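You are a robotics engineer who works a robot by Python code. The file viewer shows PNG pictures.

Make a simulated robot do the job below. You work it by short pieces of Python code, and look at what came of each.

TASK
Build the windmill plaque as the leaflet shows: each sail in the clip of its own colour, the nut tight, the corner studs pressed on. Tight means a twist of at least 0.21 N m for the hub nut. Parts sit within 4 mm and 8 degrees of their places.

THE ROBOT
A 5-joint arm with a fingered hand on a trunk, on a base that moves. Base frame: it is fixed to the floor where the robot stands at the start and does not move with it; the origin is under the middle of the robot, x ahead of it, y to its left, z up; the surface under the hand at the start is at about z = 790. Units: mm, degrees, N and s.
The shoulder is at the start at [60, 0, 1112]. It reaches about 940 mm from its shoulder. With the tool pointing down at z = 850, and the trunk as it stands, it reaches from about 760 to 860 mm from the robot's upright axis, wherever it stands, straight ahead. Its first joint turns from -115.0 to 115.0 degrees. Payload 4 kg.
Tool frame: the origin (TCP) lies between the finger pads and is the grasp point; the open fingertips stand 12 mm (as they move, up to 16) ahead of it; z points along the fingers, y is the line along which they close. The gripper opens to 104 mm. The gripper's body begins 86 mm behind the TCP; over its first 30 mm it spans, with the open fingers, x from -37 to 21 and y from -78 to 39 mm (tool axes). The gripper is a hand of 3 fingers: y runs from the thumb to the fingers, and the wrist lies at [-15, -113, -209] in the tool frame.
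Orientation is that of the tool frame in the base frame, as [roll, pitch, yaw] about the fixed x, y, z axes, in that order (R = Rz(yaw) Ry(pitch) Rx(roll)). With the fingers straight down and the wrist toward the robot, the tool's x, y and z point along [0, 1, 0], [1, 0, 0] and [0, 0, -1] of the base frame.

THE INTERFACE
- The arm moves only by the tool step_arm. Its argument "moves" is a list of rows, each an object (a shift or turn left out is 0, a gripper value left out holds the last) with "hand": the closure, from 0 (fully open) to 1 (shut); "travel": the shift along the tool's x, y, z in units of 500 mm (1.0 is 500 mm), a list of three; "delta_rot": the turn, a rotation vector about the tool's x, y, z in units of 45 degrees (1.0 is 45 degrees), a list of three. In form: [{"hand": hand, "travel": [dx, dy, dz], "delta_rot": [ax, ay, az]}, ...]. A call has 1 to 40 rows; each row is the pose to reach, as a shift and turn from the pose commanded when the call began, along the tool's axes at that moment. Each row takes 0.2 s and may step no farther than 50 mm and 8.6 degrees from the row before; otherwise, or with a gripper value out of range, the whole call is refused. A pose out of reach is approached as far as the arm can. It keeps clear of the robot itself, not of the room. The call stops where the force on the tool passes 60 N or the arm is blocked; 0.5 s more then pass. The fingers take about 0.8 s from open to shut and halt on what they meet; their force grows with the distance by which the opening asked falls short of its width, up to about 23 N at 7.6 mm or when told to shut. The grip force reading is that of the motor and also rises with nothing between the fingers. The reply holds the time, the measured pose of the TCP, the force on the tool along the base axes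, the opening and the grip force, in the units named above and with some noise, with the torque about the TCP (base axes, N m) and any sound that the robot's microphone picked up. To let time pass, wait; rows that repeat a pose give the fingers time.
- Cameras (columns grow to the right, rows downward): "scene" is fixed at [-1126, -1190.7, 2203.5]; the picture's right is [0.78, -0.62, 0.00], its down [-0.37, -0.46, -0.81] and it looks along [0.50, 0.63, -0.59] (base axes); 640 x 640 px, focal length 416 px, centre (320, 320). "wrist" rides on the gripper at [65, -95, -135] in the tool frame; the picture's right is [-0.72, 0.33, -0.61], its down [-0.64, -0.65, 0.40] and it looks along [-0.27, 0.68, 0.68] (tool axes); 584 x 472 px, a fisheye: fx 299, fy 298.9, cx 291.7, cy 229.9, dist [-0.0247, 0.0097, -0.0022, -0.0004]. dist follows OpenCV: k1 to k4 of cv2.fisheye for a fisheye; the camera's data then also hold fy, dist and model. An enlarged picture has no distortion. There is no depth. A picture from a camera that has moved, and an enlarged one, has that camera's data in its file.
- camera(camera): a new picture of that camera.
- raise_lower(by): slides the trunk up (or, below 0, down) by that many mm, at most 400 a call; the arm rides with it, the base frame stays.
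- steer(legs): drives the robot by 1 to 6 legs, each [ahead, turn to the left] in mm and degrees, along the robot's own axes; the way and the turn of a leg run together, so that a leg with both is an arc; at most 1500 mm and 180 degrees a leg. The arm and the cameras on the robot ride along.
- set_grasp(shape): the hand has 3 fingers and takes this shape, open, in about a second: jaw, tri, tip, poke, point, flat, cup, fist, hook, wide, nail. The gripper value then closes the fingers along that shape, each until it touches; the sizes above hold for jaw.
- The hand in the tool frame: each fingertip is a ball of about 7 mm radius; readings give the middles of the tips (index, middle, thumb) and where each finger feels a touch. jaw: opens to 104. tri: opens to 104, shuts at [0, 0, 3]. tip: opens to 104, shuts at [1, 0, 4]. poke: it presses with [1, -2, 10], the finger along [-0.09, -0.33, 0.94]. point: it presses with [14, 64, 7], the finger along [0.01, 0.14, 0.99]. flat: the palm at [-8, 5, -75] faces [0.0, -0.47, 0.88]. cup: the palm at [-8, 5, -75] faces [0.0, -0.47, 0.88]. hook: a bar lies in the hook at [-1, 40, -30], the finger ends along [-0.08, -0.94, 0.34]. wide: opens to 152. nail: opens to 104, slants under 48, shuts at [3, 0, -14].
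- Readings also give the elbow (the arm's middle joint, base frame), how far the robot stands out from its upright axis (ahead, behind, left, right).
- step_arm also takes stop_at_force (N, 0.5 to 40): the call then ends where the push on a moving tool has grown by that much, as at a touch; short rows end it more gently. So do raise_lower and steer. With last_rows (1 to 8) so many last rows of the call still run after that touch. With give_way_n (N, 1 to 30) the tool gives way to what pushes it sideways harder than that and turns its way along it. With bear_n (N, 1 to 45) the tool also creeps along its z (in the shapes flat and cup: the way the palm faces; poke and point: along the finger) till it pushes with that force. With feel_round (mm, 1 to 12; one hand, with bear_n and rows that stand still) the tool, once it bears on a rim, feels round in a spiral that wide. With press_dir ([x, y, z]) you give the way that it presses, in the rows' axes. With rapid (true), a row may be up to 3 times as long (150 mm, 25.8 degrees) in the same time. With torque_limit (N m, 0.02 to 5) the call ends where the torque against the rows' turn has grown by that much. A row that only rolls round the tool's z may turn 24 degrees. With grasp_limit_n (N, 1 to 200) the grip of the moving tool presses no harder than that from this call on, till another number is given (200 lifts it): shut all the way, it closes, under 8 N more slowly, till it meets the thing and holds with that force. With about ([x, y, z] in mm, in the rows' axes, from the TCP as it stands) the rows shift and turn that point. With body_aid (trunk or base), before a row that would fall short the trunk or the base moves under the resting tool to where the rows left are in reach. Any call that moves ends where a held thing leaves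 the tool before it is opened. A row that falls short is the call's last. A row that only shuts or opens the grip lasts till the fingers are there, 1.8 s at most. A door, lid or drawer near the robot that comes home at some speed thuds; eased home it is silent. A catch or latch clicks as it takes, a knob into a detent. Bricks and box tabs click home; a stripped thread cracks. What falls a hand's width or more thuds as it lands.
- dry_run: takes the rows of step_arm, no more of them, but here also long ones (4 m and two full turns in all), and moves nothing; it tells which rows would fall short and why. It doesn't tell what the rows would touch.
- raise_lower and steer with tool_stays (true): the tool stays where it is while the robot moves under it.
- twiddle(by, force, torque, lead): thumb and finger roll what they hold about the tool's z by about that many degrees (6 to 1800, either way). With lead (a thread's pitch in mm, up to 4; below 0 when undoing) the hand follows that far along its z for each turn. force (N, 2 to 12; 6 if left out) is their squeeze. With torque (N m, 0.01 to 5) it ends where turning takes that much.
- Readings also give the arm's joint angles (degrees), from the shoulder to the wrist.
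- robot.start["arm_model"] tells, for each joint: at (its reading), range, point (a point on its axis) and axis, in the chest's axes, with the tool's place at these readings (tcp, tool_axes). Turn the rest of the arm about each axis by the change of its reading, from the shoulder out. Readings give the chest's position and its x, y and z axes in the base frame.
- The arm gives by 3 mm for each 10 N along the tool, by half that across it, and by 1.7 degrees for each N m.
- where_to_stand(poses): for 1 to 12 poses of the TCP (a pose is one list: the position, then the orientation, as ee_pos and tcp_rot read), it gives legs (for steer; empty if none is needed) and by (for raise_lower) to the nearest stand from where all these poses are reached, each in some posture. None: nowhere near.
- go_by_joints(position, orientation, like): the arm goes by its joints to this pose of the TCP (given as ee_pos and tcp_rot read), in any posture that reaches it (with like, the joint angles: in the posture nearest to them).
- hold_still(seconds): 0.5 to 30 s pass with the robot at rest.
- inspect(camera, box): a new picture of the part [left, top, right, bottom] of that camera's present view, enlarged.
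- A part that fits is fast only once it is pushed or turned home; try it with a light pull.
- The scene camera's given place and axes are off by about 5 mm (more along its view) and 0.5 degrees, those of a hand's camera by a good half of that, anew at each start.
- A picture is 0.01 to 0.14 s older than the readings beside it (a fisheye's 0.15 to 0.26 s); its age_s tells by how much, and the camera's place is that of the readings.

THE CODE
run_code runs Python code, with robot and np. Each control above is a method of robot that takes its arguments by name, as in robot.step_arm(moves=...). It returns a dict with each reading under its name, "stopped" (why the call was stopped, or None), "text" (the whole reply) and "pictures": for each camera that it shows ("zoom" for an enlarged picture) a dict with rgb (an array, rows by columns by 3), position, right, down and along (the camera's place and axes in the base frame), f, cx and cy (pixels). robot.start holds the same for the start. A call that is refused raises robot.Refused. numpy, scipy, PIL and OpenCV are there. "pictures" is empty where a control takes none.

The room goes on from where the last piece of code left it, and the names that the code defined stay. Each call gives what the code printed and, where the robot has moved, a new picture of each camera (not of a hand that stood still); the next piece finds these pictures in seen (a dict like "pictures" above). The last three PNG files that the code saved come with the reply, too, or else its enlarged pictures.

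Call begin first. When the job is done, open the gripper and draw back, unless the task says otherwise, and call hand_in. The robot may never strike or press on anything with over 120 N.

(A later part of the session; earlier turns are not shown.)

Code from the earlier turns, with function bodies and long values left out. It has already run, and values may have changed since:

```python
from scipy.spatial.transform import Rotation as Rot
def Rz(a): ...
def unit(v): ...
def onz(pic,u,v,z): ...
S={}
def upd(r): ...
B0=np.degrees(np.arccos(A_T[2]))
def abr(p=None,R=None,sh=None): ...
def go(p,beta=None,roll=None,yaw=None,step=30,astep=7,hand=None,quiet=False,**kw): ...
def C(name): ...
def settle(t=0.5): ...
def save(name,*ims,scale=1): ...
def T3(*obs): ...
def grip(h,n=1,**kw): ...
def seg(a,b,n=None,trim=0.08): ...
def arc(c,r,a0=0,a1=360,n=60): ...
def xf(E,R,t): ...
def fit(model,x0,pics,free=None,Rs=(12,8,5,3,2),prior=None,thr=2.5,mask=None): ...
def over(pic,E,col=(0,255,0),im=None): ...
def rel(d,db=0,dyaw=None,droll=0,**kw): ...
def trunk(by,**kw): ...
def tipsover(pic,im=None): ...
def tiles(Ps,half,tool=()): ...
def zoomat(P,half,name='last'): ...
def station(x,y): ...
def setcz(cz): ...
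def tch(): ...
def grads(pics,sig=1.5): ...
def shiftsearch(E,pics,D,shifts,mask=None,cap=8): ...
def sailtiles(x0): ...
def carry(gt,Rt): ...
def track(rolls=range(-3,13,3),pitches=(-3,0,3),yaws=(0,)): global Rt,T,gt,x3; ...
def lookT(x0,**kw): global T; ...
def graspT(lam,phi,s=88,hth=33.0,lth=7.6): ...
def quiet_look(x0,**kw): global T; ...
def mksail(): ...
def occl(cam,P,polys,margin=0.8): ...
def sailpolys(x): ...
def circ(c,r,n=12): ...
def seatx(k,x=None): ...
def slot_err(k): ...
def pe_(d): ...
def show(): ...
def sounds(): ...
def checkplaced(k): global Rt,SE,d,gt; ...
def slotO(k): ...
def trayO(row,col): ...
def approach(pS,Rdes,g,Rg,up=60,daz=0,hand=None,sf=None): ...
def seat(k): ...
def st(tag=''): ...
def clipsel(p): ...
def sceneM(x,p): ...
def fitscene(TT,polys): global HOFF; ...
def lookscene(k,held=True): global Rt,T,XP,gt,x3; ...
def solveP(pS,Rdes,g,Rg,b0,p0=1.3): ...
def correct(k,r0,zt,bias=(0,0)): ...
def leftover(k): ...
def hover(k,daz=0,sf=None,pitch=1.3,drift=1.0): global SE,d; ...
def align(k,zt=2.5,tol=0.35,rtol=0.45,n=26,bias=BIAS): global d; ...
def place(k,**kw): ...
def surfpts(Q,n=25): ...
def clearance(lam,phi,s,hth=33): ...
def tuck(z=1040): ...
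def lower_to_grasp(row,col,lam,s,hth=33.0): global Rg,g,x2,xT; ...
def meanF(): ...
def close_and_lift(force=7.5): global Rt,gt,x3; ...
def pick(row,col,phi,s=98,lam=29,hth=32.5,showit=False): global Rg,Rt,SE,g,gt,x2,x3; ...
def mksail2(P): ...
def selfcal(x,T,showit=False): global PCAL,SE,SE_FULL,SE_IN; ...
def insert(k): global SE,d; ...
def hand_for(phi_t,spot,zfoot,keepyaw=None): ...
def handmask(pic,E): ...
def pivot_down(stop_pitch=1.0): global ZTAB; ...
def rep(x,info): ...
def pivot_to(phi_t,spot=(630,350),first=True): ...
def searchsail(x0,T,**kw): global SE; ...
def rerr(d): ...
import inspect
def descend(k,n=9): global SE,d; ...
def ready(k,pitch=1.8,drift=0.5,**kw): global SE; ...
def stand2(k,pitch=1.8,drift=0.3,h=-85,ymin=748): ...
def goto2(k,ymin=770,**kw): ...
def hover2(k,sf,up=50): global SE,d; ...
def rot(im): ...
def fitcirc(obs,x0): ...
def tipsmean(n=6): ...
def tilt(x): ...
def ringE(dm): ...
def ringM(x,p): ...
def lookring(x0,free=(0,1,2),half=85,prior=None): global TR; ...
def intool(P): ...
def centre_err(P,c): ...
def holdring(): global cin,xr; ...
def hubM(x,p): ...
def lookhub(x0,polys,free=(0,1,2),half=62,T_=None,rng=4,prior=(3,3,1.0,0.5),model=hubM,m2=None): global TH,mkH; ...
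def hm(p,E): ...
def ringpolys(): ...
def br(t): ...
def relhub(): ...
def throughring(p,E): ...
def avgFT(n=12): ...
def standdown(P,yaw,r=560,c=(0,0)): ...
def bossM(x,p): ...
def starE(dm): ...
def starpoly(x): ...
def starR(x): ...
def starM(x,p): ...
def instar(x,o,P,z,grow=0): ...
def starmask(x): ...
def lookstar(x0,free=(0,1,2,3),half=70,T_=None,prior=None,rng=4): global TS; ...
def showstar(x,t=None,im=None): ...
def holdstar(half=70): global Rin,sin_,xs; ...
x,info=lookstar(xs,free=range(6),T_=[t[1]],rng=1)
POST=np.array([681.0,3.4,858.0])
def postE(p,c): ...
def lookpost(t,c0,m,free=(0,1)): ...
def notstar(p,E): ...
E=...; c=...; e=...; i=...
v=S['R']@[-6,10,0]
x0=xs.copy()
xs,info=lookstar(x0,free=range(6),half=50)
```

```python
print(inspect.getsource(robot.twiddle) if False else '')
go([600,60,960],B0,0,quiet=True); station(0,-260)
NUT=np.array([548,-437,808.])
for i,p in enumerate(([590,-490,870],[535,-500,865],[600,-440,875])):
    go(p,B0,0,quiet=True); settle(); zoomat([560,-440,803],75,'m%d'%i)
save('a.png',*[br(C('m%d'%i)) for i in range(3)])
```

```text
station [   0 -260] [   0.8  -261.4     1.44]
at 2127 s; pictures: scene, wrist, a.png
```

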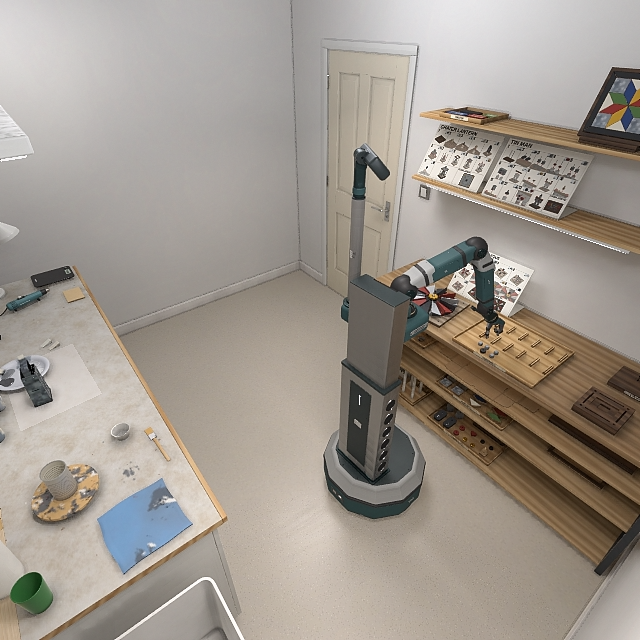

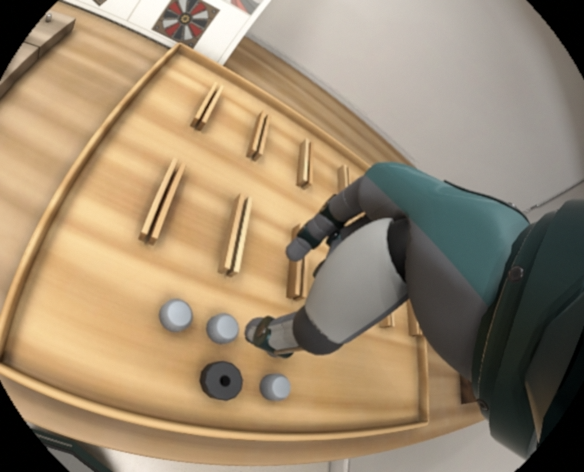

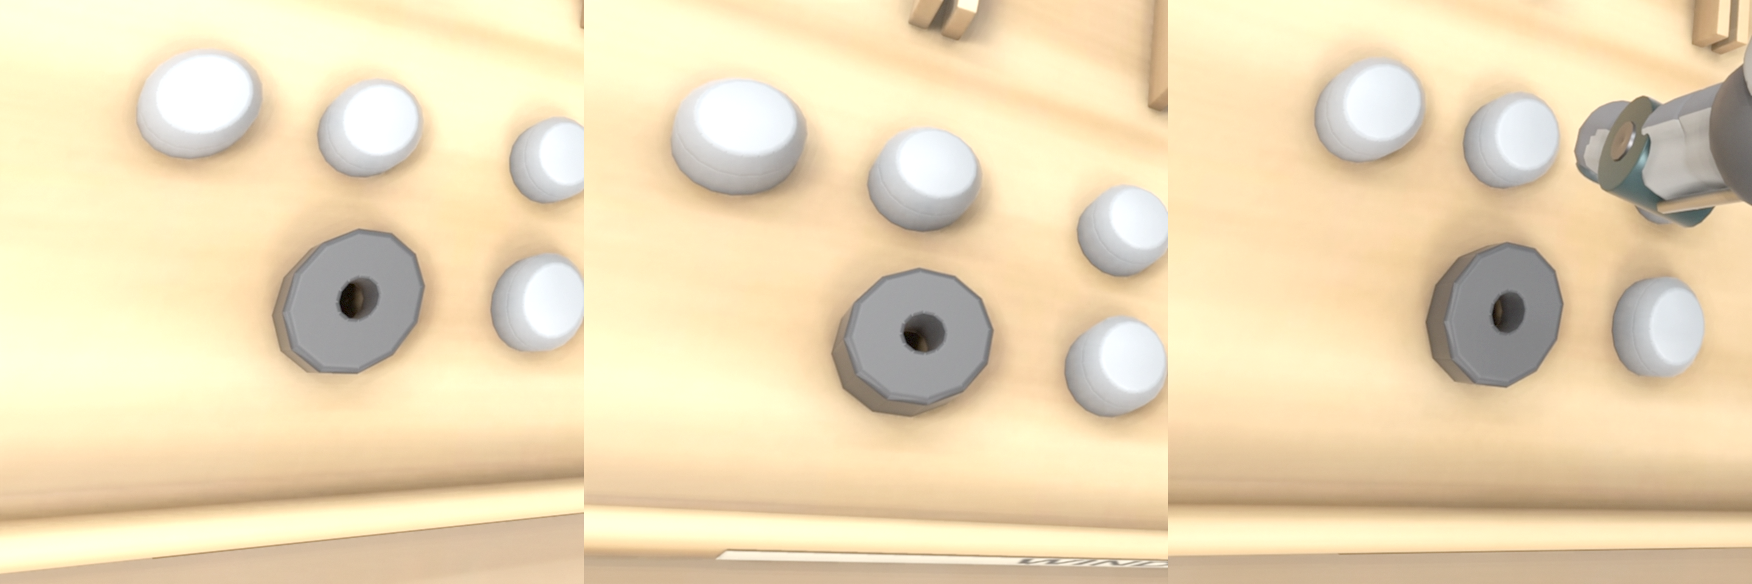

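```python
O=dict(nut=[('n1',319,295),('m0',358,298),('m1',339,331),('m2',341,312)],A=[('n1',266,65),('m0',205,94),('m1',158,116),('m2',213,98)],B=[('n1',405,152),('m0',382,119),('m1',348,164),('m2',360,131)],C=[('n1',560,262),('m0',558,155),('m1',552,219)],D=[('n1',494,392),('m0',554,300),('m1',548,357),('m2',503,326)])
PP={k:T3(*v) for k,v in O.items()}
for k,v in PP.items(): print(k,v)
pic=C('m1'); z=PP['nut'][2]; c=onz(pic,339,331,z)
for u,v in ((335,268),(375,274),(400,298),(409,331),(397,366),(365,394),(322,404),(286,394),(264,368),(261,335),(272,303),(299,279)):
    q=onz(pic,u,v,z-0.8)-c; print('%.1f %.1f'%(np.hypot(*q[:2]),np.degrees(np.arctan2(q[1],q[0]))),end=' | ')
print('hole r',np.linalg.norm(onz(pic,361,333,z)-onz(pic,317,330,z))/2)
for (u,v),(u2,v2) in (((248,355),(261,335)),((289,410),(286,394))):
    q=onz(pic,u2,v2,z-0.8); zs=np.arange(785,810,0.1); print('bottom',zs[np.argmin([np.linalg.norm((onz(pic,u,v,a)-q)[:2]) for a in zs])])
```

```text
nut [ 541.71 -438.6   815.12    1.  ]
A [ 582.05 -396.8   813.17    1.09]
B [ 582.64 -435.56  812.99    1.85]
C [ 583.02 -488.94  807.62    0.43]
D [ 543.03 -487.5   813.12    1.38]
14.3 11.5 | 15.4 -21.4 | 15.3 -50.3 | 14.9 -80.3 | 14.3 -113.1 | 14.3 -149.0 | 15.2 177.6 | 15.9 151.4 | 15.5 126.8 | 14.5 101.2 | 14.1 73.2 | 13.9 42.9 | hole r 4.3821430872114355
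bottom 800.4000000000035
bottom 808.9000000000054
at 2127 s; pictures: none, as the robot has not moved
```

```python
def polyE(R,z,n=12,m=6):
    a=np.radians(np.arange(n+1)*360/n); P=np.c_[R*np.cos(a),R*np.sin(a),np.full(n+1,z)]
    return np.vstack([seg(P[i],P[i+1],m,0.15) for i in range(n)])
def nutE(dm):
    R,H,ch,rh=dm
    return np.vstack([arc([0,0,0],rh,n=36),polyE(R-ch,0),polyE(R,-ch),polyE(R,-H)])
def nutM(x,p): return xf(nutE(x[6:10]),starR(x),x[:3])
def nutmask(x,hand=True):
    def m(p,E):
        ok=hm(p,E) if hand else np.ones(len(E),bool); R=starR(x); L=(E[:,:3]-x[:3])@R; o=R.T@(p['position']-x[:3])
        n=L.copy(); n[:,2]=0; n/=np.linalg.norm(n,axis=1)[:,None]; V=o-L; V/=np.linalg.norm(V,axis=1)[:,None]; f=(n*V).sum(1)
        i=np.arange(len(E)); ok&=np.where(i>=180,f>0.15,np.where(i>=108,f+V[:,2]>0.25,True)); return ok
    return m
res=[]
for n,u,v in O['nut']:
    pic=C(n); best=None
    for H in (12,14,16,18):
      for yw in (-18,-10,-2,6):
        x=np.r_[onz(pic,u,v,796.2+H),yw,0,0,15.2,H,0.9,4.4]
        def M(y,p): z=y.copy(); z[2]=796.2+y[7]; return nutM(z,p)
        x,info=fit(M,x,[pic],free=[0,1,3,6,7,8,9],thr=1.0,Rs=(8,5,3,2),mask=nutmask(x,False)); x[2]=796.2+x[7]
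        if best is None or info['inl']>best[1]['inl']: best=(x,info)
    print(n,*best); res.append(best[0])
save('a.png',*[over(C(o[0]),nutM(x,0)[nutmask(x,False)(C(o[0]),nutM(x,0))],im=br(C(o[0])))[170:450,200:470] for o,x in zip(O['nut'],res)],scale=1.6)
```

```text
n1 [ 543.28 -439.71  808.65  -17.91    0.      0.     15.55   12.45    1.45    4.3 ] {'n': 252, 'inl': 0.76, 'med': 0.15}
m0 [ 543.   -440.84  808.82  -17.93    0.      0.     15.59   12.62    1.41    4.29] {'n': 252, 'inl': 0.76, 'med': 0.15}
m1 [ 543.05 -439.44  808.72  -17.84    0.      0.     15.54   12.52    1.49    4.28] {'n': 252, 'inl': 0.79, 'med': 0.18}
m2 [ 541.28 -441.35  809.41   12.55    0.      0.     15.25   13.21    0.05    4.31] {'n': 252, 'inl': 0.72, 'med': 0.34}
at 2127 s; pictures: a.png
```

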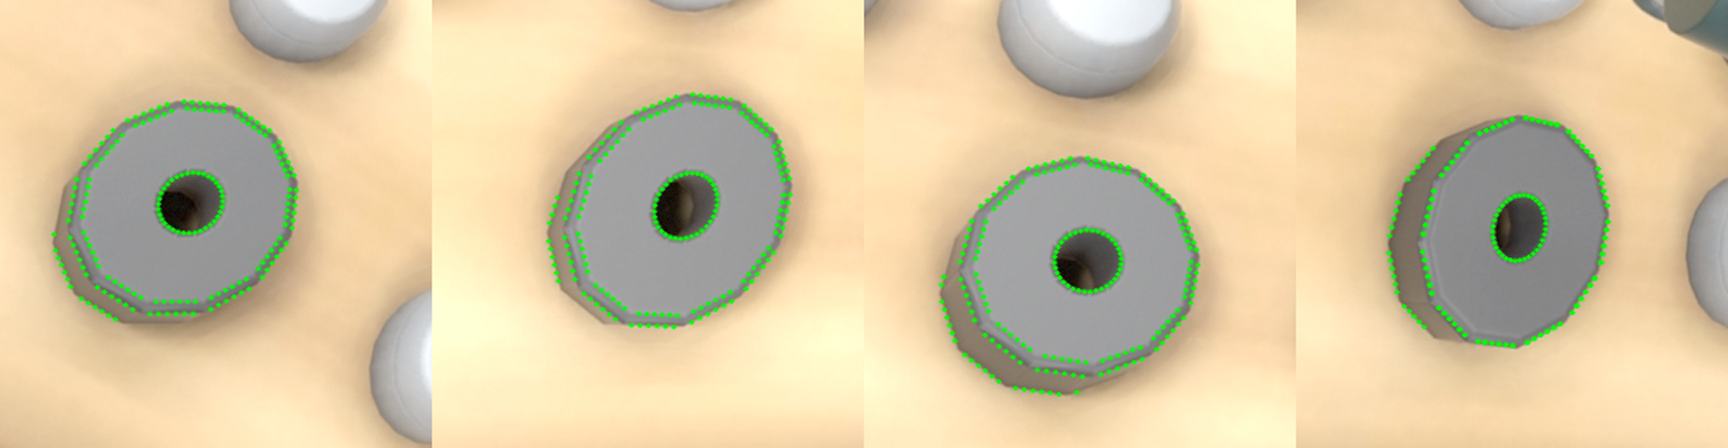

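```python
print('rim',[onz(C('m1'),u,v,810) for u,v in ((20,507),(300,518),(560,530))],[onz(C('m2'),u,v,810) for u,v in ((20,506),(300,508))])
# stud: floor circle from the near silhouette, top circle
for n,top,base in (('m1',[(302,163),(348,130),(392,165),(350,197)],[(284,185),(300,216),(340,231),(380,215)]),('m2',[(326,130),(358,96),(390,130),(358,166)],[(296,145),(305,175),(335,188)]),('m0',[(345,122),(382,84),(418,115),(380,153)],[(318,135),(330,165),(360,177)])):
    pic=C(n); b=np.array([onz(pic,u,v,796.2)[:2] for u,v in base])
    for z in (809,811,813):
        P=np.array([onz(pic,u,v,z)[:2] for u,v in top]); c=P.mean(0); print(n,z,c,np.linalg.norm(P-c,axis=1).mean(),np.linalg.norm(b-c,axis=1))
```

```text
rim [array([ 505.73, -394.2 ,  810.  ]), array([ 505.12, -437.63,  810.  ]), array([ 503.95, -493.65,  810.  ])] [array([ 505.33, -384.97,  810.  ]), array([ 504.46, -439.7 ,  810.  ])]
m1 809 [ 584.05 -434.76] 9.525578750181358 [11.1  11.63 12.26 13.21]
m1 811 [ 582.97 -434.35] 9.42650661480894 [10.45 10.49 11.36 13.21]
m1 813 [ 581.88 -433.93] 9.327434479436556 [ 9.9   9.35 10.51 13.31]
m2 809 [ 583.88 -437.77] 9.226192115223613 [12.21 13.23 12.98]
m2 811 [ 583.35 -436.88] 9.136362098137642 [11.19 12.3  12.62]
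m2 813 [ 582.81 -435.98] 9.046532081051636 [10.17 11.39 12.34]
m0 809 [ 584.83 -437.16] 8.962702021634207 [12.16 12.6  12.5 ]
m0 811 [ 584.27 -436.69] 8.873263120598871 [11.57 11.88 11.98]
m0 813 [ 583.72 -436.22] 8.783824219563556 [10.99 11.15 11.49]
at 2127 s; pictures: none, as the robot has not moved
```

```python
ND=np.array([15.45,12.45,1.42,4.27])
xn=np.r_[542.8,-439.7,810.1,-17.9,0,0,ND]
def looknut(x0,free=(0,1,2,3),half=48,T_=None,prior=None,rng=4,yaws=(0,),m2=None):
    global TN
    TN=T_ or tiles([x0[:3]-[0,0,6]],half); x=np.array(x0,float); D=grads(TN); best=None
    sh=np.array([[a,b,0] for a in np.arange(-rng,rng+.1,0.33) for b in np.arange(-rng,rng+.1,0.33)])
    for dy in yaws:
        y=x.copy(); y[3]+=dy; sc=shiftsearch(nutM(y,0),TN,D,sh,nutmask(y),cap=4); y[:3]+=sh[sc.argmax()]
        if best is None or sc.max()>best[0]: best=(sc.max(),y)
    x=best[1]
    x,info=fit(nutM,x,TN,free=list(free),Rs=(8,5,3,2),thr=1.0,mask=nutmask(x),prior=prior); info['n']=int(info['n']*info['inl']); return x,info
def shownut(x,t=None):
    t=t or TN[0]; E=nutM(x,0); return over(t,E[nutmask(x)(t,E)],(0,255,0),br(t))
b=standdown(xn[:3],-58,625); print(b)
go([560,-280,950],B0,0,quiet=True); station(*b); setcz(1260)
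go([xn[0],xn[1],880],B0,0,hand=0.62,quiet=True); go([xn[0],xn[1],830],B0,0); settle(); print(S['w'],S['r']['fingertips'])
for i in range(4):
    xn[2]=810.1; xn,info=looknut(xn,free=(0,1,3)); e=centre_err(xn[:3],(0.3,-0.6)); print(xn[:4],info,e,intool(xn[:3]),abr()[0])
    if np.linalg.norm(e)<0.7: break
    rel(e); settle()
save('a.png',tipsover(TN[0],shownut(xn)))
```

```text
[138.57  82.71]
station [138.57  82.71] [138.7   83.    -0.47] 
go t 2145.4 p [ 541.6 -437.8  830. ] abr [-58.04  37.    -0.05  -0.04] F [ 0.   0.1 -0.8] T [-0.01  0.03  0.02] w 40.2 gf 0.1 q [ 57.6  69.   86.6 -12.5   0. ] base [141.4  82.4  -0.6] cz 1260.1  
40.2 [[0.0, 26.0, 4.1], [-9.4, -3.8, -46.7], [0.1, -28.1, 3.1]]
[ 542.05 -439.61  810.1   -17.83] {'n': 136, 'inl': 0.54, 'med': 0.45} [ 0.52 -0.98  0.  ] [ 0.23  0.51 19.61] -58.08236983326089
[ 544.5  -439.71  810.1   -17.68] {'n': 128, 'inl': 0.51, 'med': 0.45} [-0.17 -0.72  0.  ] [-0.23 -0.08 20.04] -57.87415434223214
[ 543.11 -439.05  810.1   -17.85] {'n': 131, 'inl': 0.52, 'med': 0.36} [0.43 0.08 0.  ] [ 0.71 -0.44 19.03] -58.02302280565687
at 2148 s; pictures: scene, wrist, a.png
```

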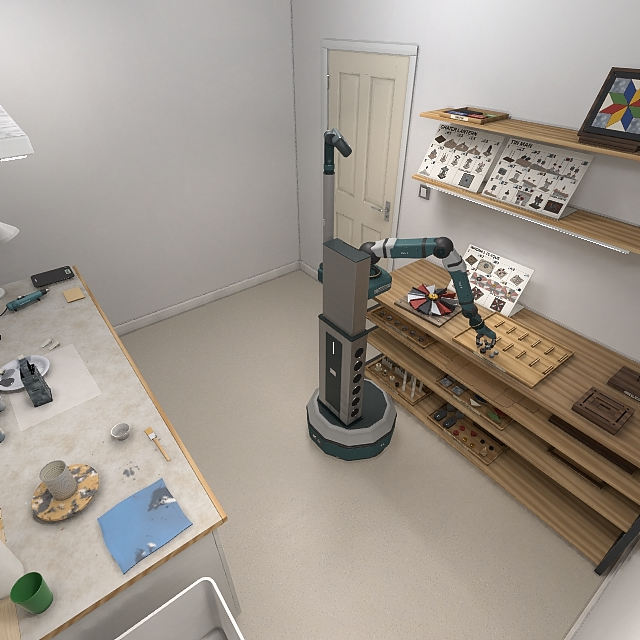

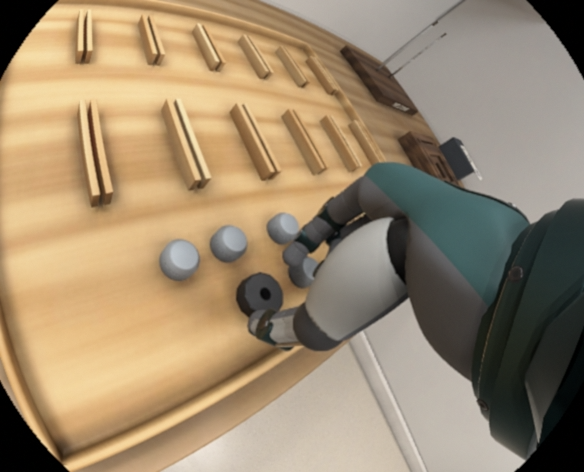

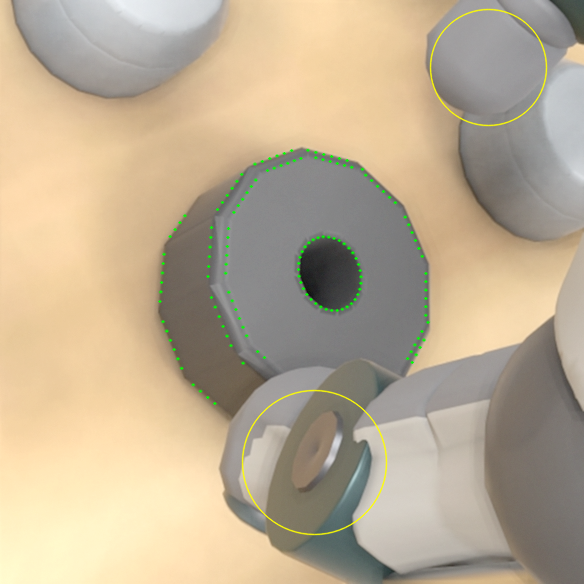

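```python
trunk(-23,stop_at_force=2.5); settle(); tch(); st(); ZF=S['p'][2]
trunk(1.3); settle(); xn,info=looknut(xn,free=(0,1,2,3)); print(xn[:4],info,intool(xn[:3])); tch()
if S['r'].get('touch') is None and ZF<810.5:
    grip(1.0,1,grasp_limit_n=7); grip(1.0,3); settle(1.0); tch()
    xn,info=looknut(xn,free=range(6),yaws=(-6,0,6)); print(xn[:6],info,intool(xn[:3])); nin=intool(xn[:3]); RinN=S['R'].T@starR(xn)
    def holdnut(half=45,free=range(6),prior=(3,3,3,20,3,3,1,1,1,1)):
        global xn,nin,RinN
        x0=xn.copy(); tiles([],30); x0[:3]=S['p']+S['R']@nin; e=Rot.from_matrix(S['R']@RinN).as_euler('YXZ',degrees=True); x0[3:6]=[e[2],e[1],e[0]]
        xn,info=looknut(x0,free=free,half=half,rng=2,prior=prior,yaws=(-4,0,4)); nin=intool(xn[:3]); RinN=S['R'].T@starR(xn); print('nut',xn[:6],info['n'],'in tool',nin); return info
    trunk(8); trunk(8); settle(); tch(); holdnut()
save('a.png',tipsover(TN[0],shownut(xn)))
```

```text
(force stop) trunk [ 542.7 -441.9  808. ] [ 0.2 -0.4  1. ]
  tips [[-0.3, 26.1, 4.4], [-9.4, -3.8, -46.7], [0.1, -28.1, 3.1]] touch [[1.9, 29.1, 11.5], None, None] w 40.5 gf 0.0 F ['mean force: [0.3, -0.33, 0.66]']
 t 2150.4 p [ 542.7 -441.6  808.1] abr [-58.2   37.     0.08   0.06] F [-0.8  0.4  0.4] T [-0.02 -0.01  0.01] w 40.5 gf 0.0 q [ 57.7  69.4  86.  -12.4   0. ] base [141.4  82.4  -0.6] cz 1240.3  
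[ 543.65 -439.29  809.77  -17.86] {'n': 123, 'inl': 0.49, 'med': 0.49} [ 0.87 -1.1  -1.26]
  tips [[-0.4, 26.1, 3.7], [-9.4, -3.8, -46.7], [0.1, -28.1, 3.1]] touch None w 40.3 gf 0.1 F ['mean force: [-0.27, 0.03, -0.13]']
  tips [[0.2, 18.8, 4.5], [-8.8, -3.3, -58.0], [-0.2, -19.8, 2.1]] touch [[-0.1, 14.1, 4.4], None, [1.4, -14.2, 2.1]] w 27.3 gf 6.8 F ['mean force: [0.19, -0.13, 0.02]']
[ 544.   -438.52  811.81  -18.48    1.11    0.82] {'n': 88, 'inl': 0.35, 'med': 0.45} [ 1.49 -1.63 -3.4 ]
  tips [[0.2, 18.8, 4.5], [-8.8, -3.3, -58.0], [-0.2, -19.8, 2.1]] touch [[0.1, 13.6, 4.2], None, [0.2, -13.5, 2.2]] w 27.3 gf 7.0 F ['mean force: [0.23, 0.01, -0.19]']
nut [ 545.03 -439.54  826.84  -18.47    1.69    0.64] 95 in tool [ 1.07 -0.74 -2.11]
at 2157 s; pictures: scene, wrist, a.png
```

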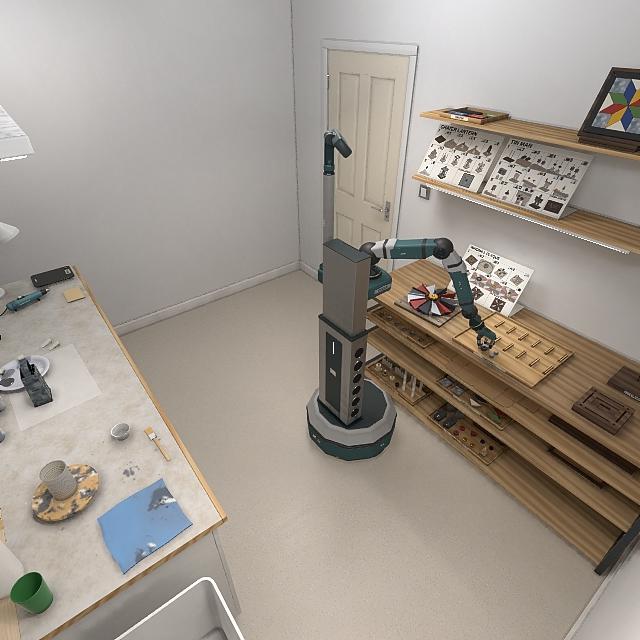

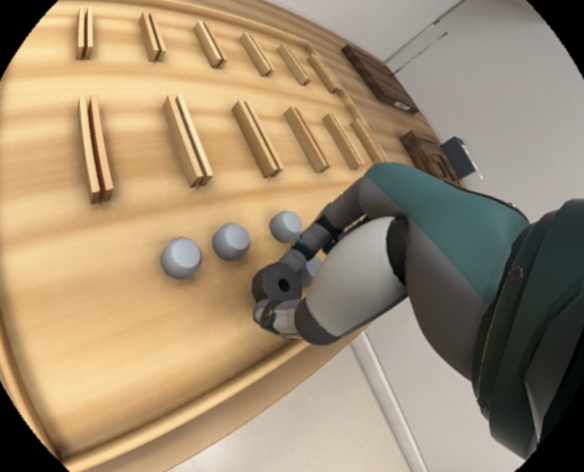

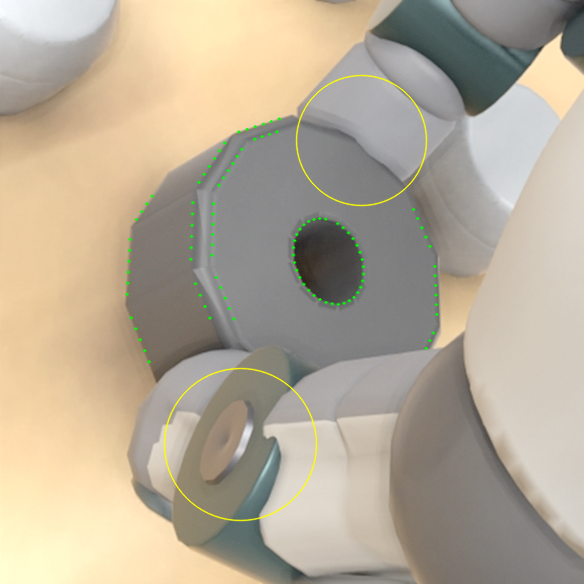

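```python
trunk(50); go([620,-200,920],B0,0,quiet=True); upd(robot.steer(legs=[[-90,0]])); 
go([700,-18,900],B0,0); settle(); holdnut()
T2=tiles([[680,3,860]],48); xs[:3]=[680.2,2.7,859.5]
def notnut(p,E):
    o=p['position']; hid=np.zeros(len(E),bool)
    for dz in (0,-4,-8,-13):
        z=xn[2]+dz; t=(z-o[2])/(E[:,2]-o[2]); hid|=(np.linalg.norm((o+t[:,None]*(E[:,:3]-o))[:,:2]-xn[:2],axis=1)<16)&(E[:,2]<z)
    return ~hid
_sm=starmask
def starmask(x): 
    m=_sm(x)
    def mm(p,E):
        ok=m(p,E)&notnut(p,E); n=len(E)//2; ok[n+128:]=False; return ok
    return mm
xs[4:6]=0; xs,info=lookstar(xs,free=(0,1,2,3),T_=T2); print(xs[:4],info)
c,i_,E=lookpost(T2[0],np.r_[xs[:2],xs[2]-1.5],lambda p,E: notstar(p,E)&notnut(p,E)); print(c,i_,'post-star',c-xs[:3])
save('a.png',over(T2[0],E,(255,0,255),showstar(xs,im=br(T2[0]))),scale=1.5)
```

```text
go t 2164.3 p [697.  -16.2 902.6] abr [-11.08  36.8   -0.09  -0.07] F [ 0.4 -0.2  1. ] T [-0.01 -0.03 -0.01] w 27.3 gf 7.1 q [ 10.8  62.7  96.  -15.5  -0.1] base [49.1 81.4 -0.6] cz 1306.2  
nut [695.07 -15.35 904.79  28.61   0.34   1.72] 75 in tool [ 1.49 -2.62 -3.64]
[679.61   3.77 858.79   4.29] {'n': 183, 'inl': 0.52, 'med': 0.22}
[679.94   3.48 857.29] {'n': 37, 'inl': 0.47, 'med': 0.56} post-star [ 0.34 -0.29 -1.5 ]
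at 2165 s; pictures: scene, wrist, a.png
```

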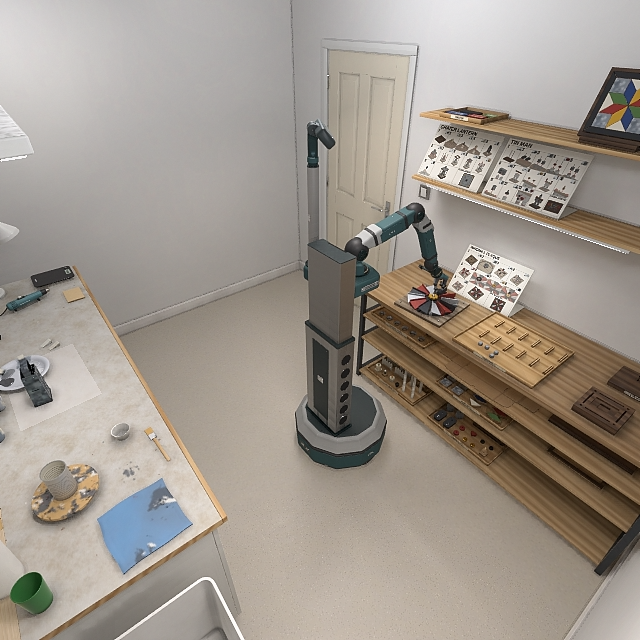

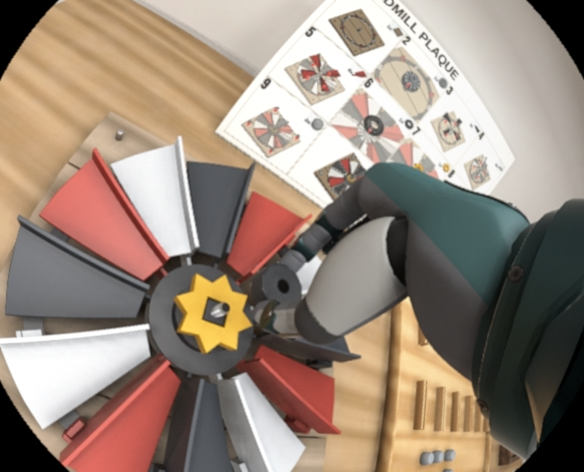

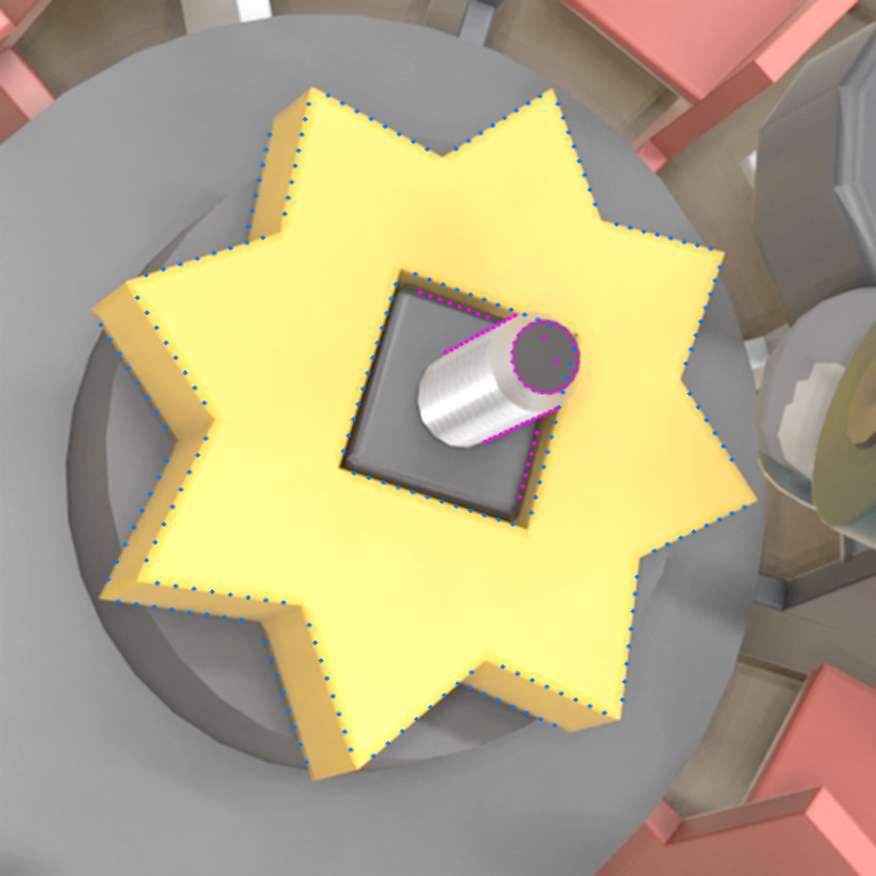

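```python
POFF=(c-xs[:3])*[1,1,0]
def nutfix(zt=-1.2):
    o=intool(TN[0]['position']); q=o+(nin-o)*(zt-o[2])/(nin[2]-o[2]); return q
def nutalign():
    global xs
    holdnut(); q=nutfix(); P=S['p']+S['R']@q; T2=tiles([xs[:3]-[0,0,3]],55); P=S['p']+S['R']@q
    xs,info=lookstar(xs,free=(0,1,2),T_=T2,rng=3); axis=xs[:3]+POFF
    B=S['p']+S['R']@np.r_[q[:2],12.6]; e=axis-B; print('  q',q,'star',xs[:3],info['n'],'err',e[:2],'bottom over star',-e[2]); return e
go([679.9-0.3,3.5-0.5,892],B0,0,quiet=True,stop_at_force=3); settle()
for i in range(6):
    e=nutalign()
    if np.hypot(*e[:2])<0.45: break
    rel([e[0],e[1],0]); settle()
st(); save('a.png',showstar(xs,im=br(TS[0])),shownut(xn))
```

```text
nut [677.24   5.33 895.85  30.01   0.61   1.46] 78 in tool [ 1.6  -2.93 -3.92]
  q [ 0.32 -0.99 -1.2 ] star [679.89   4.58 859.78] 88 err [1.29 0.57] bottom over star 19.551476877843584
nut [679.33   4.65 894.87  29.85   0.69   1.48] 78 in tool [ 1.6  -2.92 -3.89]
  q [ 0.32 -1.   -1.2 ] star [680.47   3.72 858.84] 91 err [-0.18  0.36] bottom over star 19.533346601709013
 t 2167.9 p [681.94   2.59 890.97] abr [-9.6  36.91  0.14  0.08] F [-1.   0.6 -0.5] T [ 0.01 -0.03  0.  ] w 25.4 gf 7.3 q [  9.1  62.7  99.5 -19.2  -0.1] base [49.1 81.4 -0.6] cz 1306.2
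at 2168 s; pictures: scene, wrist, a.png
```

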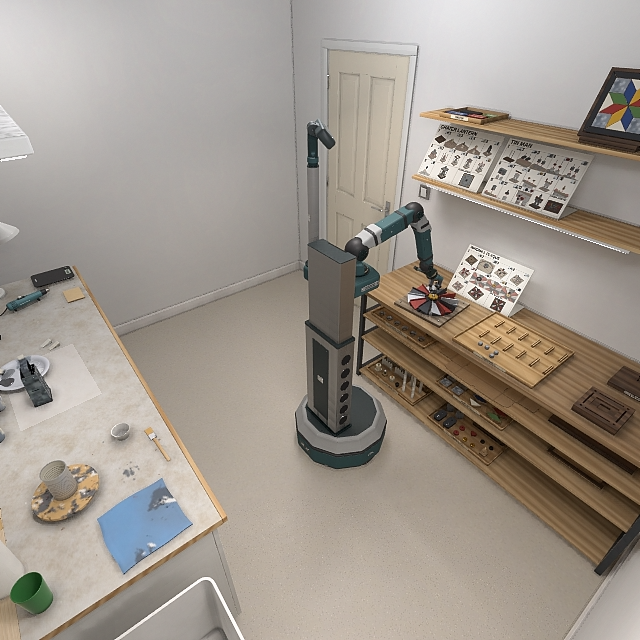

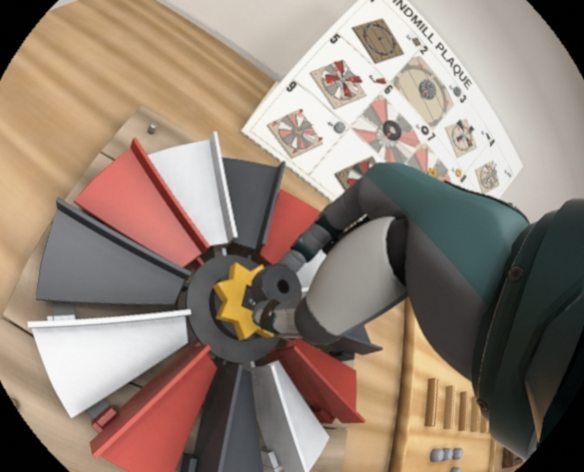

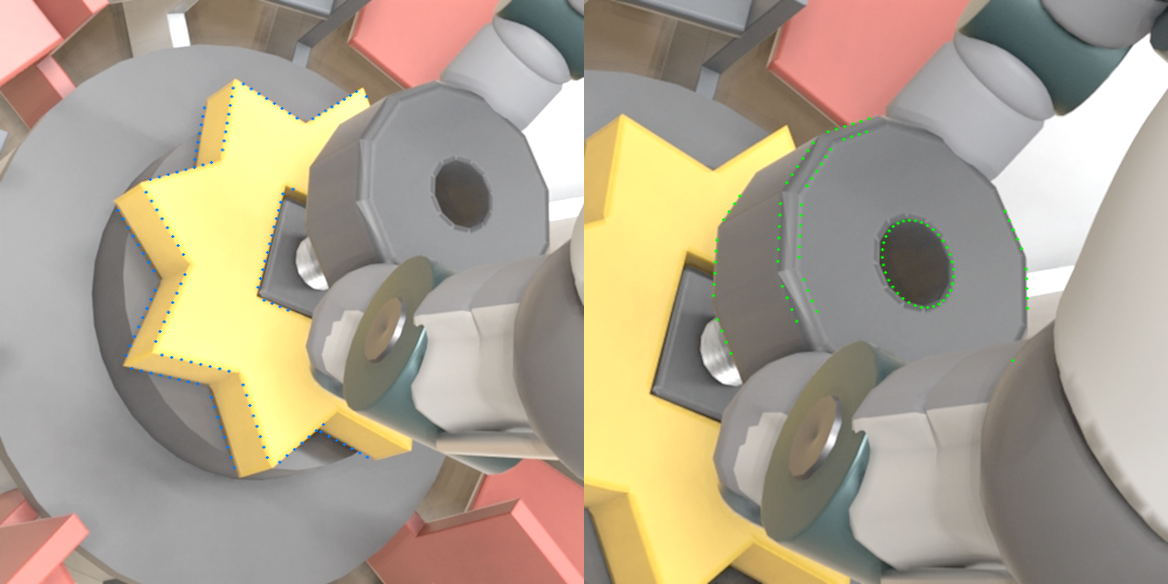

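```python
trunk(-4,stop_at_force=2.5); settle(); e=nutalign()
trunk(-6,stop_at_force=2.5); sounds(); settle(1.0); print(meanF()); e=nutalign(); st(); tch()
save('a.png',showstar(xs,im=br(TS[0])),shownut(xn))
```

```text
nut [677.77   4.39 891.49  29.93   0.63   2.31] 70 in tool [ 1.73 -3.16 -4.11]
  q [ 0.36 -1.09 -1.2 ] star [678.95   3.23 859.2 ] 88 err [-0.26  0.29] bottom over star 15.583365300890023
[ 0.26 -0.26 -0.14]
nut [678.55   4.38 885.71  30.15  -0.08   2.15] 68 in tool [ 1.64 -3.   -4.01]
  q [ 0.31 -0.99 -1.2 ] star [679.49   3.34 859.09] 77 err [-0.46  0.34] bottom over star 10.016782311672841
 t 2171.1 p [681.24   2.27 881.7 ] abr [-9.62 36.92  0.21  0.02] F [ 0.2  0.6 -0.1] T [-0.03  0.02  0.02] w 25.2 gf 6.9 q [  9.1  62.7  99.5 -19.2  -0.1] base [49.1 81.4 -0.6] cz 1296.3  
  tips [[-0.3, 18.9, 4.6], [-8.8, -3.3, -58.0], [0.7, -21.0, 2.7]] touch [[0.0, 12.7, 3.7], None, [-0.1, -14.9, 2.5]] w 25.2 gf 6.9 F ['mean force: [0.26, -0.26, -0.14]']
at 2171 s; pictures: scene, wrist, a.png
```

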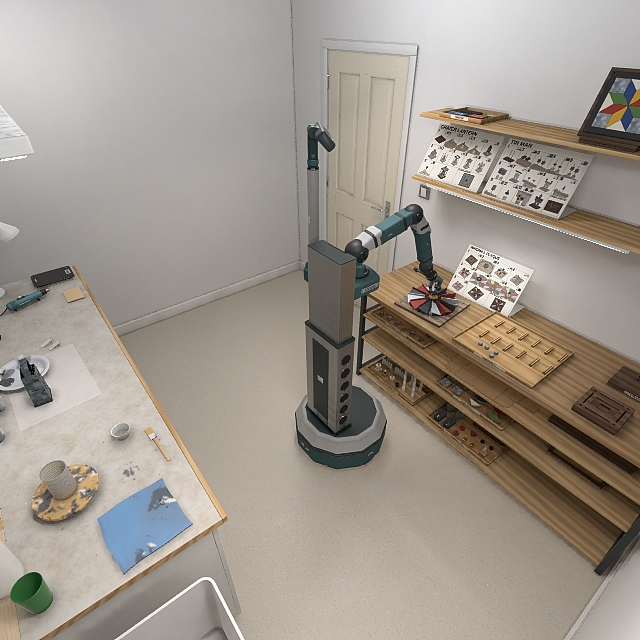

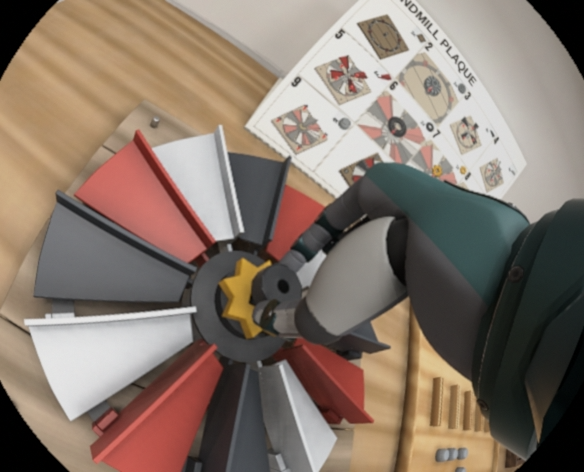

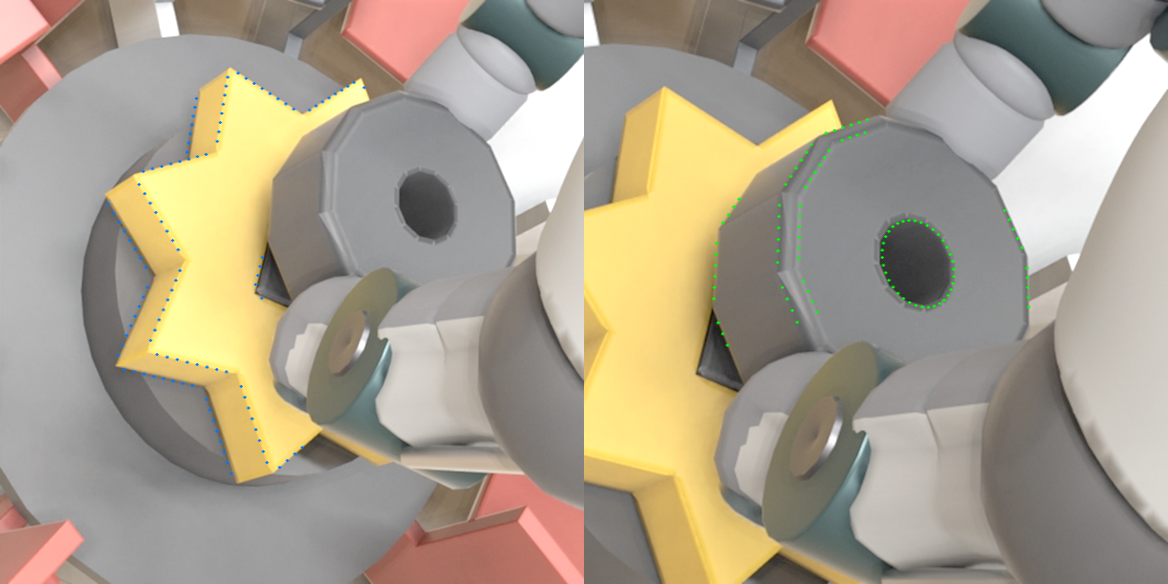

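```python
for i in range(4):
    trunk(-2,stop_at_force=3); s_=S['r']['stopped']; sounds(); settle(1.0); f=meanF(); print(f); e=nutalign()
    if f[2]>1.2 or s_: break
st(); tch()
save('a.png',showstar(xs,im=br(TS[0])),shownut(xn))
```

```text
[0.6  0.02 0.07]
nut [680.54   4.43 882.77  29.52  -0.26   2.46] 78 in tool [ 1.26 -2.17 -2.76]
  q [ 0.52 -1.06 -1.2 ] star [680.69   3.92 859.02] 80 err [-0.49  0.14] bottom over star 8.38803244082169
[-0.06  0.24 -0.07]
nut [681.62   3.77 879.2   30.69   0.14   1.04] 95 in tool [ 0.27 -0.36 -0.86]
  q [ 0.43 -0.6  -1.2 ] star [680.72   3.68 858.97] 49 err [-0.33 -0.53] bottom over star 6.761407554458515
[-0.71 -1.59 -0.93]
nut [680.74   3.49 876.11  31.02   0.05   0.27] 88 in tool [-0.07 -0.31 -0.44]
  q [ 0.29 -0.86 -1.2 ] star [679.13   4.85 859.32] 73 err [-0.77  0.62] bottom over star 3.7565006203167286
  (force stop) trunk [680.8   1.5 876.3] [-1.  -0.2  0.3]
[-0.33 -1.    0.68]
nut [681.     3.28 875.75  30.97   0.03  -0.1 ] 93 in tool [-0.08  0.05 -0.45]
  q [ 0.28 -0.49 -1.2 ] star [679.27   4.78 859.1 ] 77 err [-0.9   0.78] bottom over star 3.6056704241565285
 t 2178.2 p [680.97   3.36 875.31] abr [-9.43 36.92  0.03 -0.03] F [-0.1 -1.1  1.7] T [-0.03  0.01  0.03] w 26.3 gf 7.3 q [  9.1  62.4  99.7 -19.   -0.2] base [49.1 81.4 -0.6] cz 1287.6  
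  tips [[0.5, 18.8, 2.9], [-8.8, -3.3, -58.0], [0.3, -20.4, 2.4]] touch [[0.5, 14.2, 3.0], None, [1.1, -15.0, 3.7]] w 26.3 gf 7.3 F ['mean force: [-0.33, -1.0, 0.68]']
at 2178 s; pictures: scene, wrist, a.png
```

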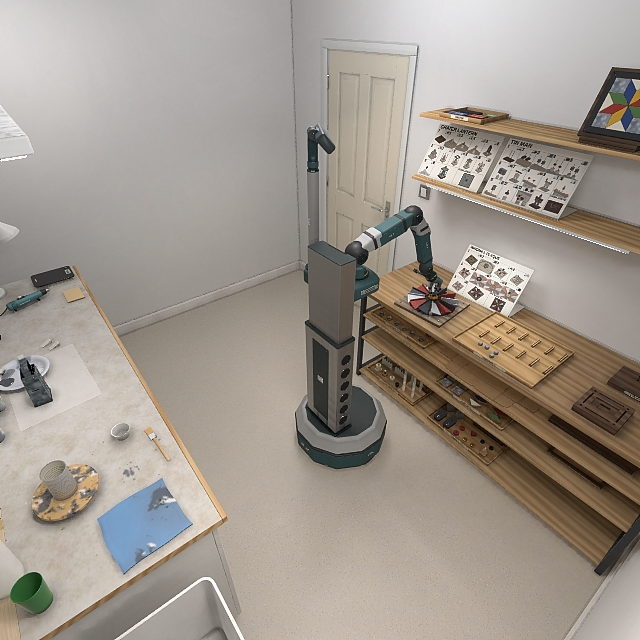

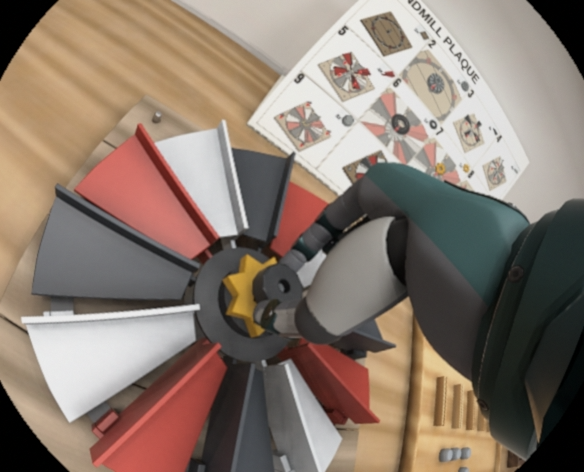

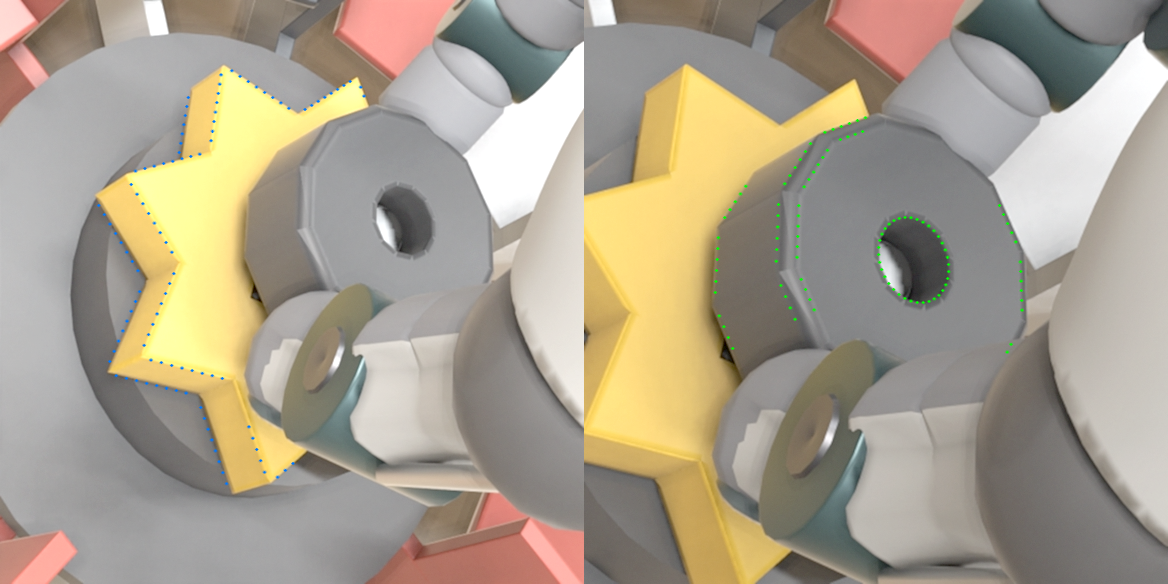

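```python
r=upd(robot.twiddle(by=120,force=6,torque=0.15,lead=1.25)); print(r['text'])
def nutheight():
    global xs,xn
    T2=tiles([xs[:3]-[0,0,3],xs[:3]+[0,0,9]],[55,45]); xs,info=lookstar(xs,free=(0,1,2),T_=T2[:1],rng=3)
    best=None
    for h in (13.5,15,16.5):
        x0=xn.copy(); x0[:3]=xs[:3]+POFF+[0,0,h]; x0[4:6]=0
        x,i=looknut(x0,free=(0,1,2,3),T_=T2[1:],rng=0.7,prior=(0.15,0.15,3,20,3,3,1,1,1,1),yaws=range(-15,15,3))
        if best is None or i['n']>best[1]['n']: best=(x,i)
    xn=best[0]; print('nut-star',xn[:3]-xs[:3],'yaw %.1f'%(xn[3]%30),best[1]['n'],info['n'],'in tool',intool(xn[:3]))
nutheight(); save('a.png',showstar(xs,im=br(TS[0])),shownut(xn))
```

```text
time_s: 2187.1
ee_pos: [680.6, 3.8, 876.7]
tcp_rot: [-179.9, 0.0, 80.5]
contact_force: [-0.1, -0.8, -0.1]
ft_torque: [0.02, -0.01, -0.02]
width: 33.1
gripper_force: 0.0
shape: tip
fingertips: [[5.8, 22.4, 4.1], [-9.3, -2.8, -51.0], [-6.4, -22.8, 3.6]]
joint angles: [9.1, 62.5, 0.0, 99.6, 0.0, -19.1, -0.1]
elbow: [423.1, 31.8, 1412.5]
trunk travel left (down, up): [-802.0, 188.0]
robot x, y, heading: [49.1, 81.4, -0.6]
stands out: [681.0, 286.0, 326.0, 326.0]
chest position: [49.9, 83.7, 1287.6]
chest axes: [[1.0, -0.0081, 0.0], [0.0081, 1.0, -0.0001], [0.0, 0.0001, 1.0]]
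fingers rolled: 118.0
strokes: 4
nut-star [ 0.94 -0.84 17.18] yaw 4.6 105 42 in tool [-0.5  -0.34 -0.5 ]
at 2187 s; pictures: scene, wrist, a.png
```

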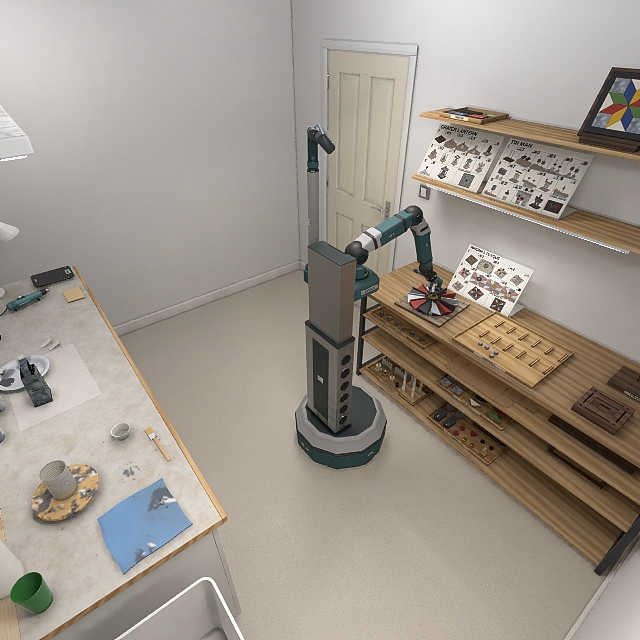

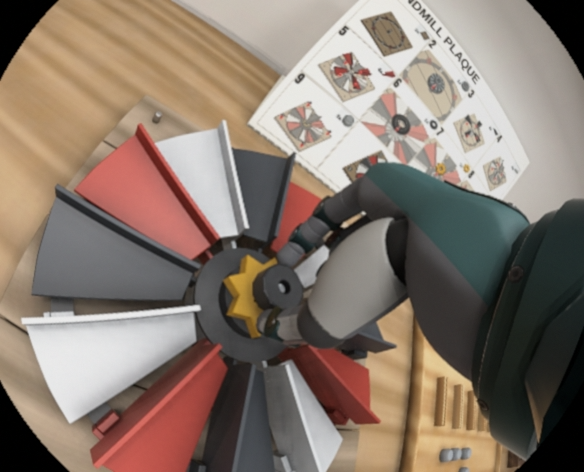

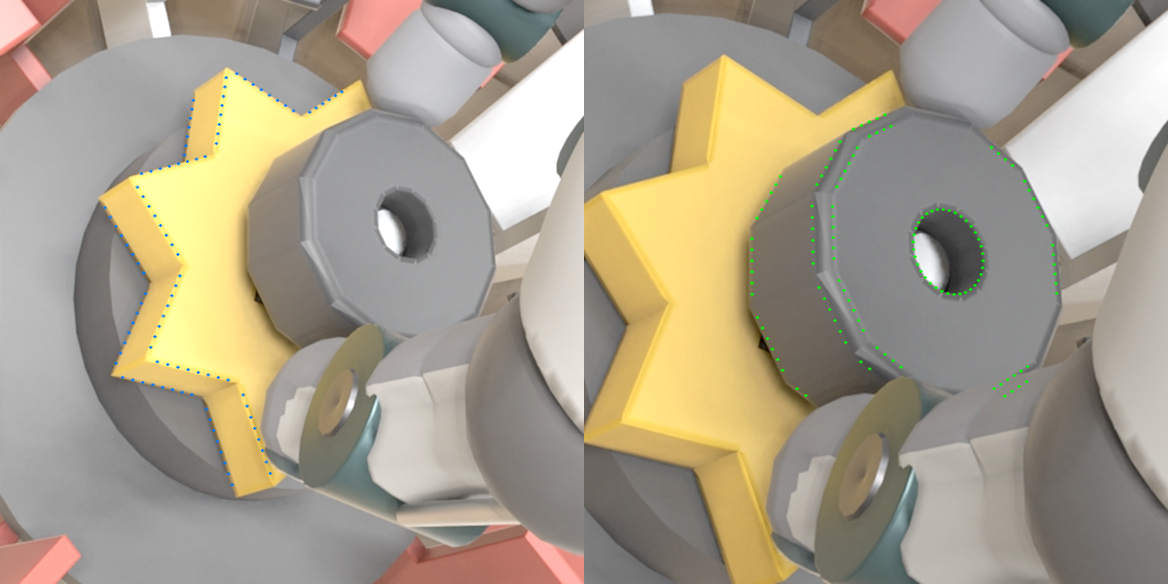

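```python
def tw(**kw):
    r=upd(robot.twiddle(**kw)); L=r['text'].split('\n'); i=[k for k,l in enumerate(L) if l.startswith('chest axes')][0]; print(r['stopped'],L[i+1:],S['p'],S['F'],S['T']); sounds(); return r
tw(by=720,force=6,torque=0.12,lead=1.25)
nutheight(); save('a.png',showstar(xs,im=br(TS[0])),shownut(xn))
```

```text
None ['fingers rolled: 720.0', 'strokes: 18'] [681.1   3.1 872.9] [-0.1 -0.2  0.2] [0.02 0.   0.02]
nut-star [ 1.55 -1.4  13.53] yaw 7.2 100 63 in tool [-0.32 -0.43 -0.46]
at 2225 s; pictures: scene, wrist, a.png
```

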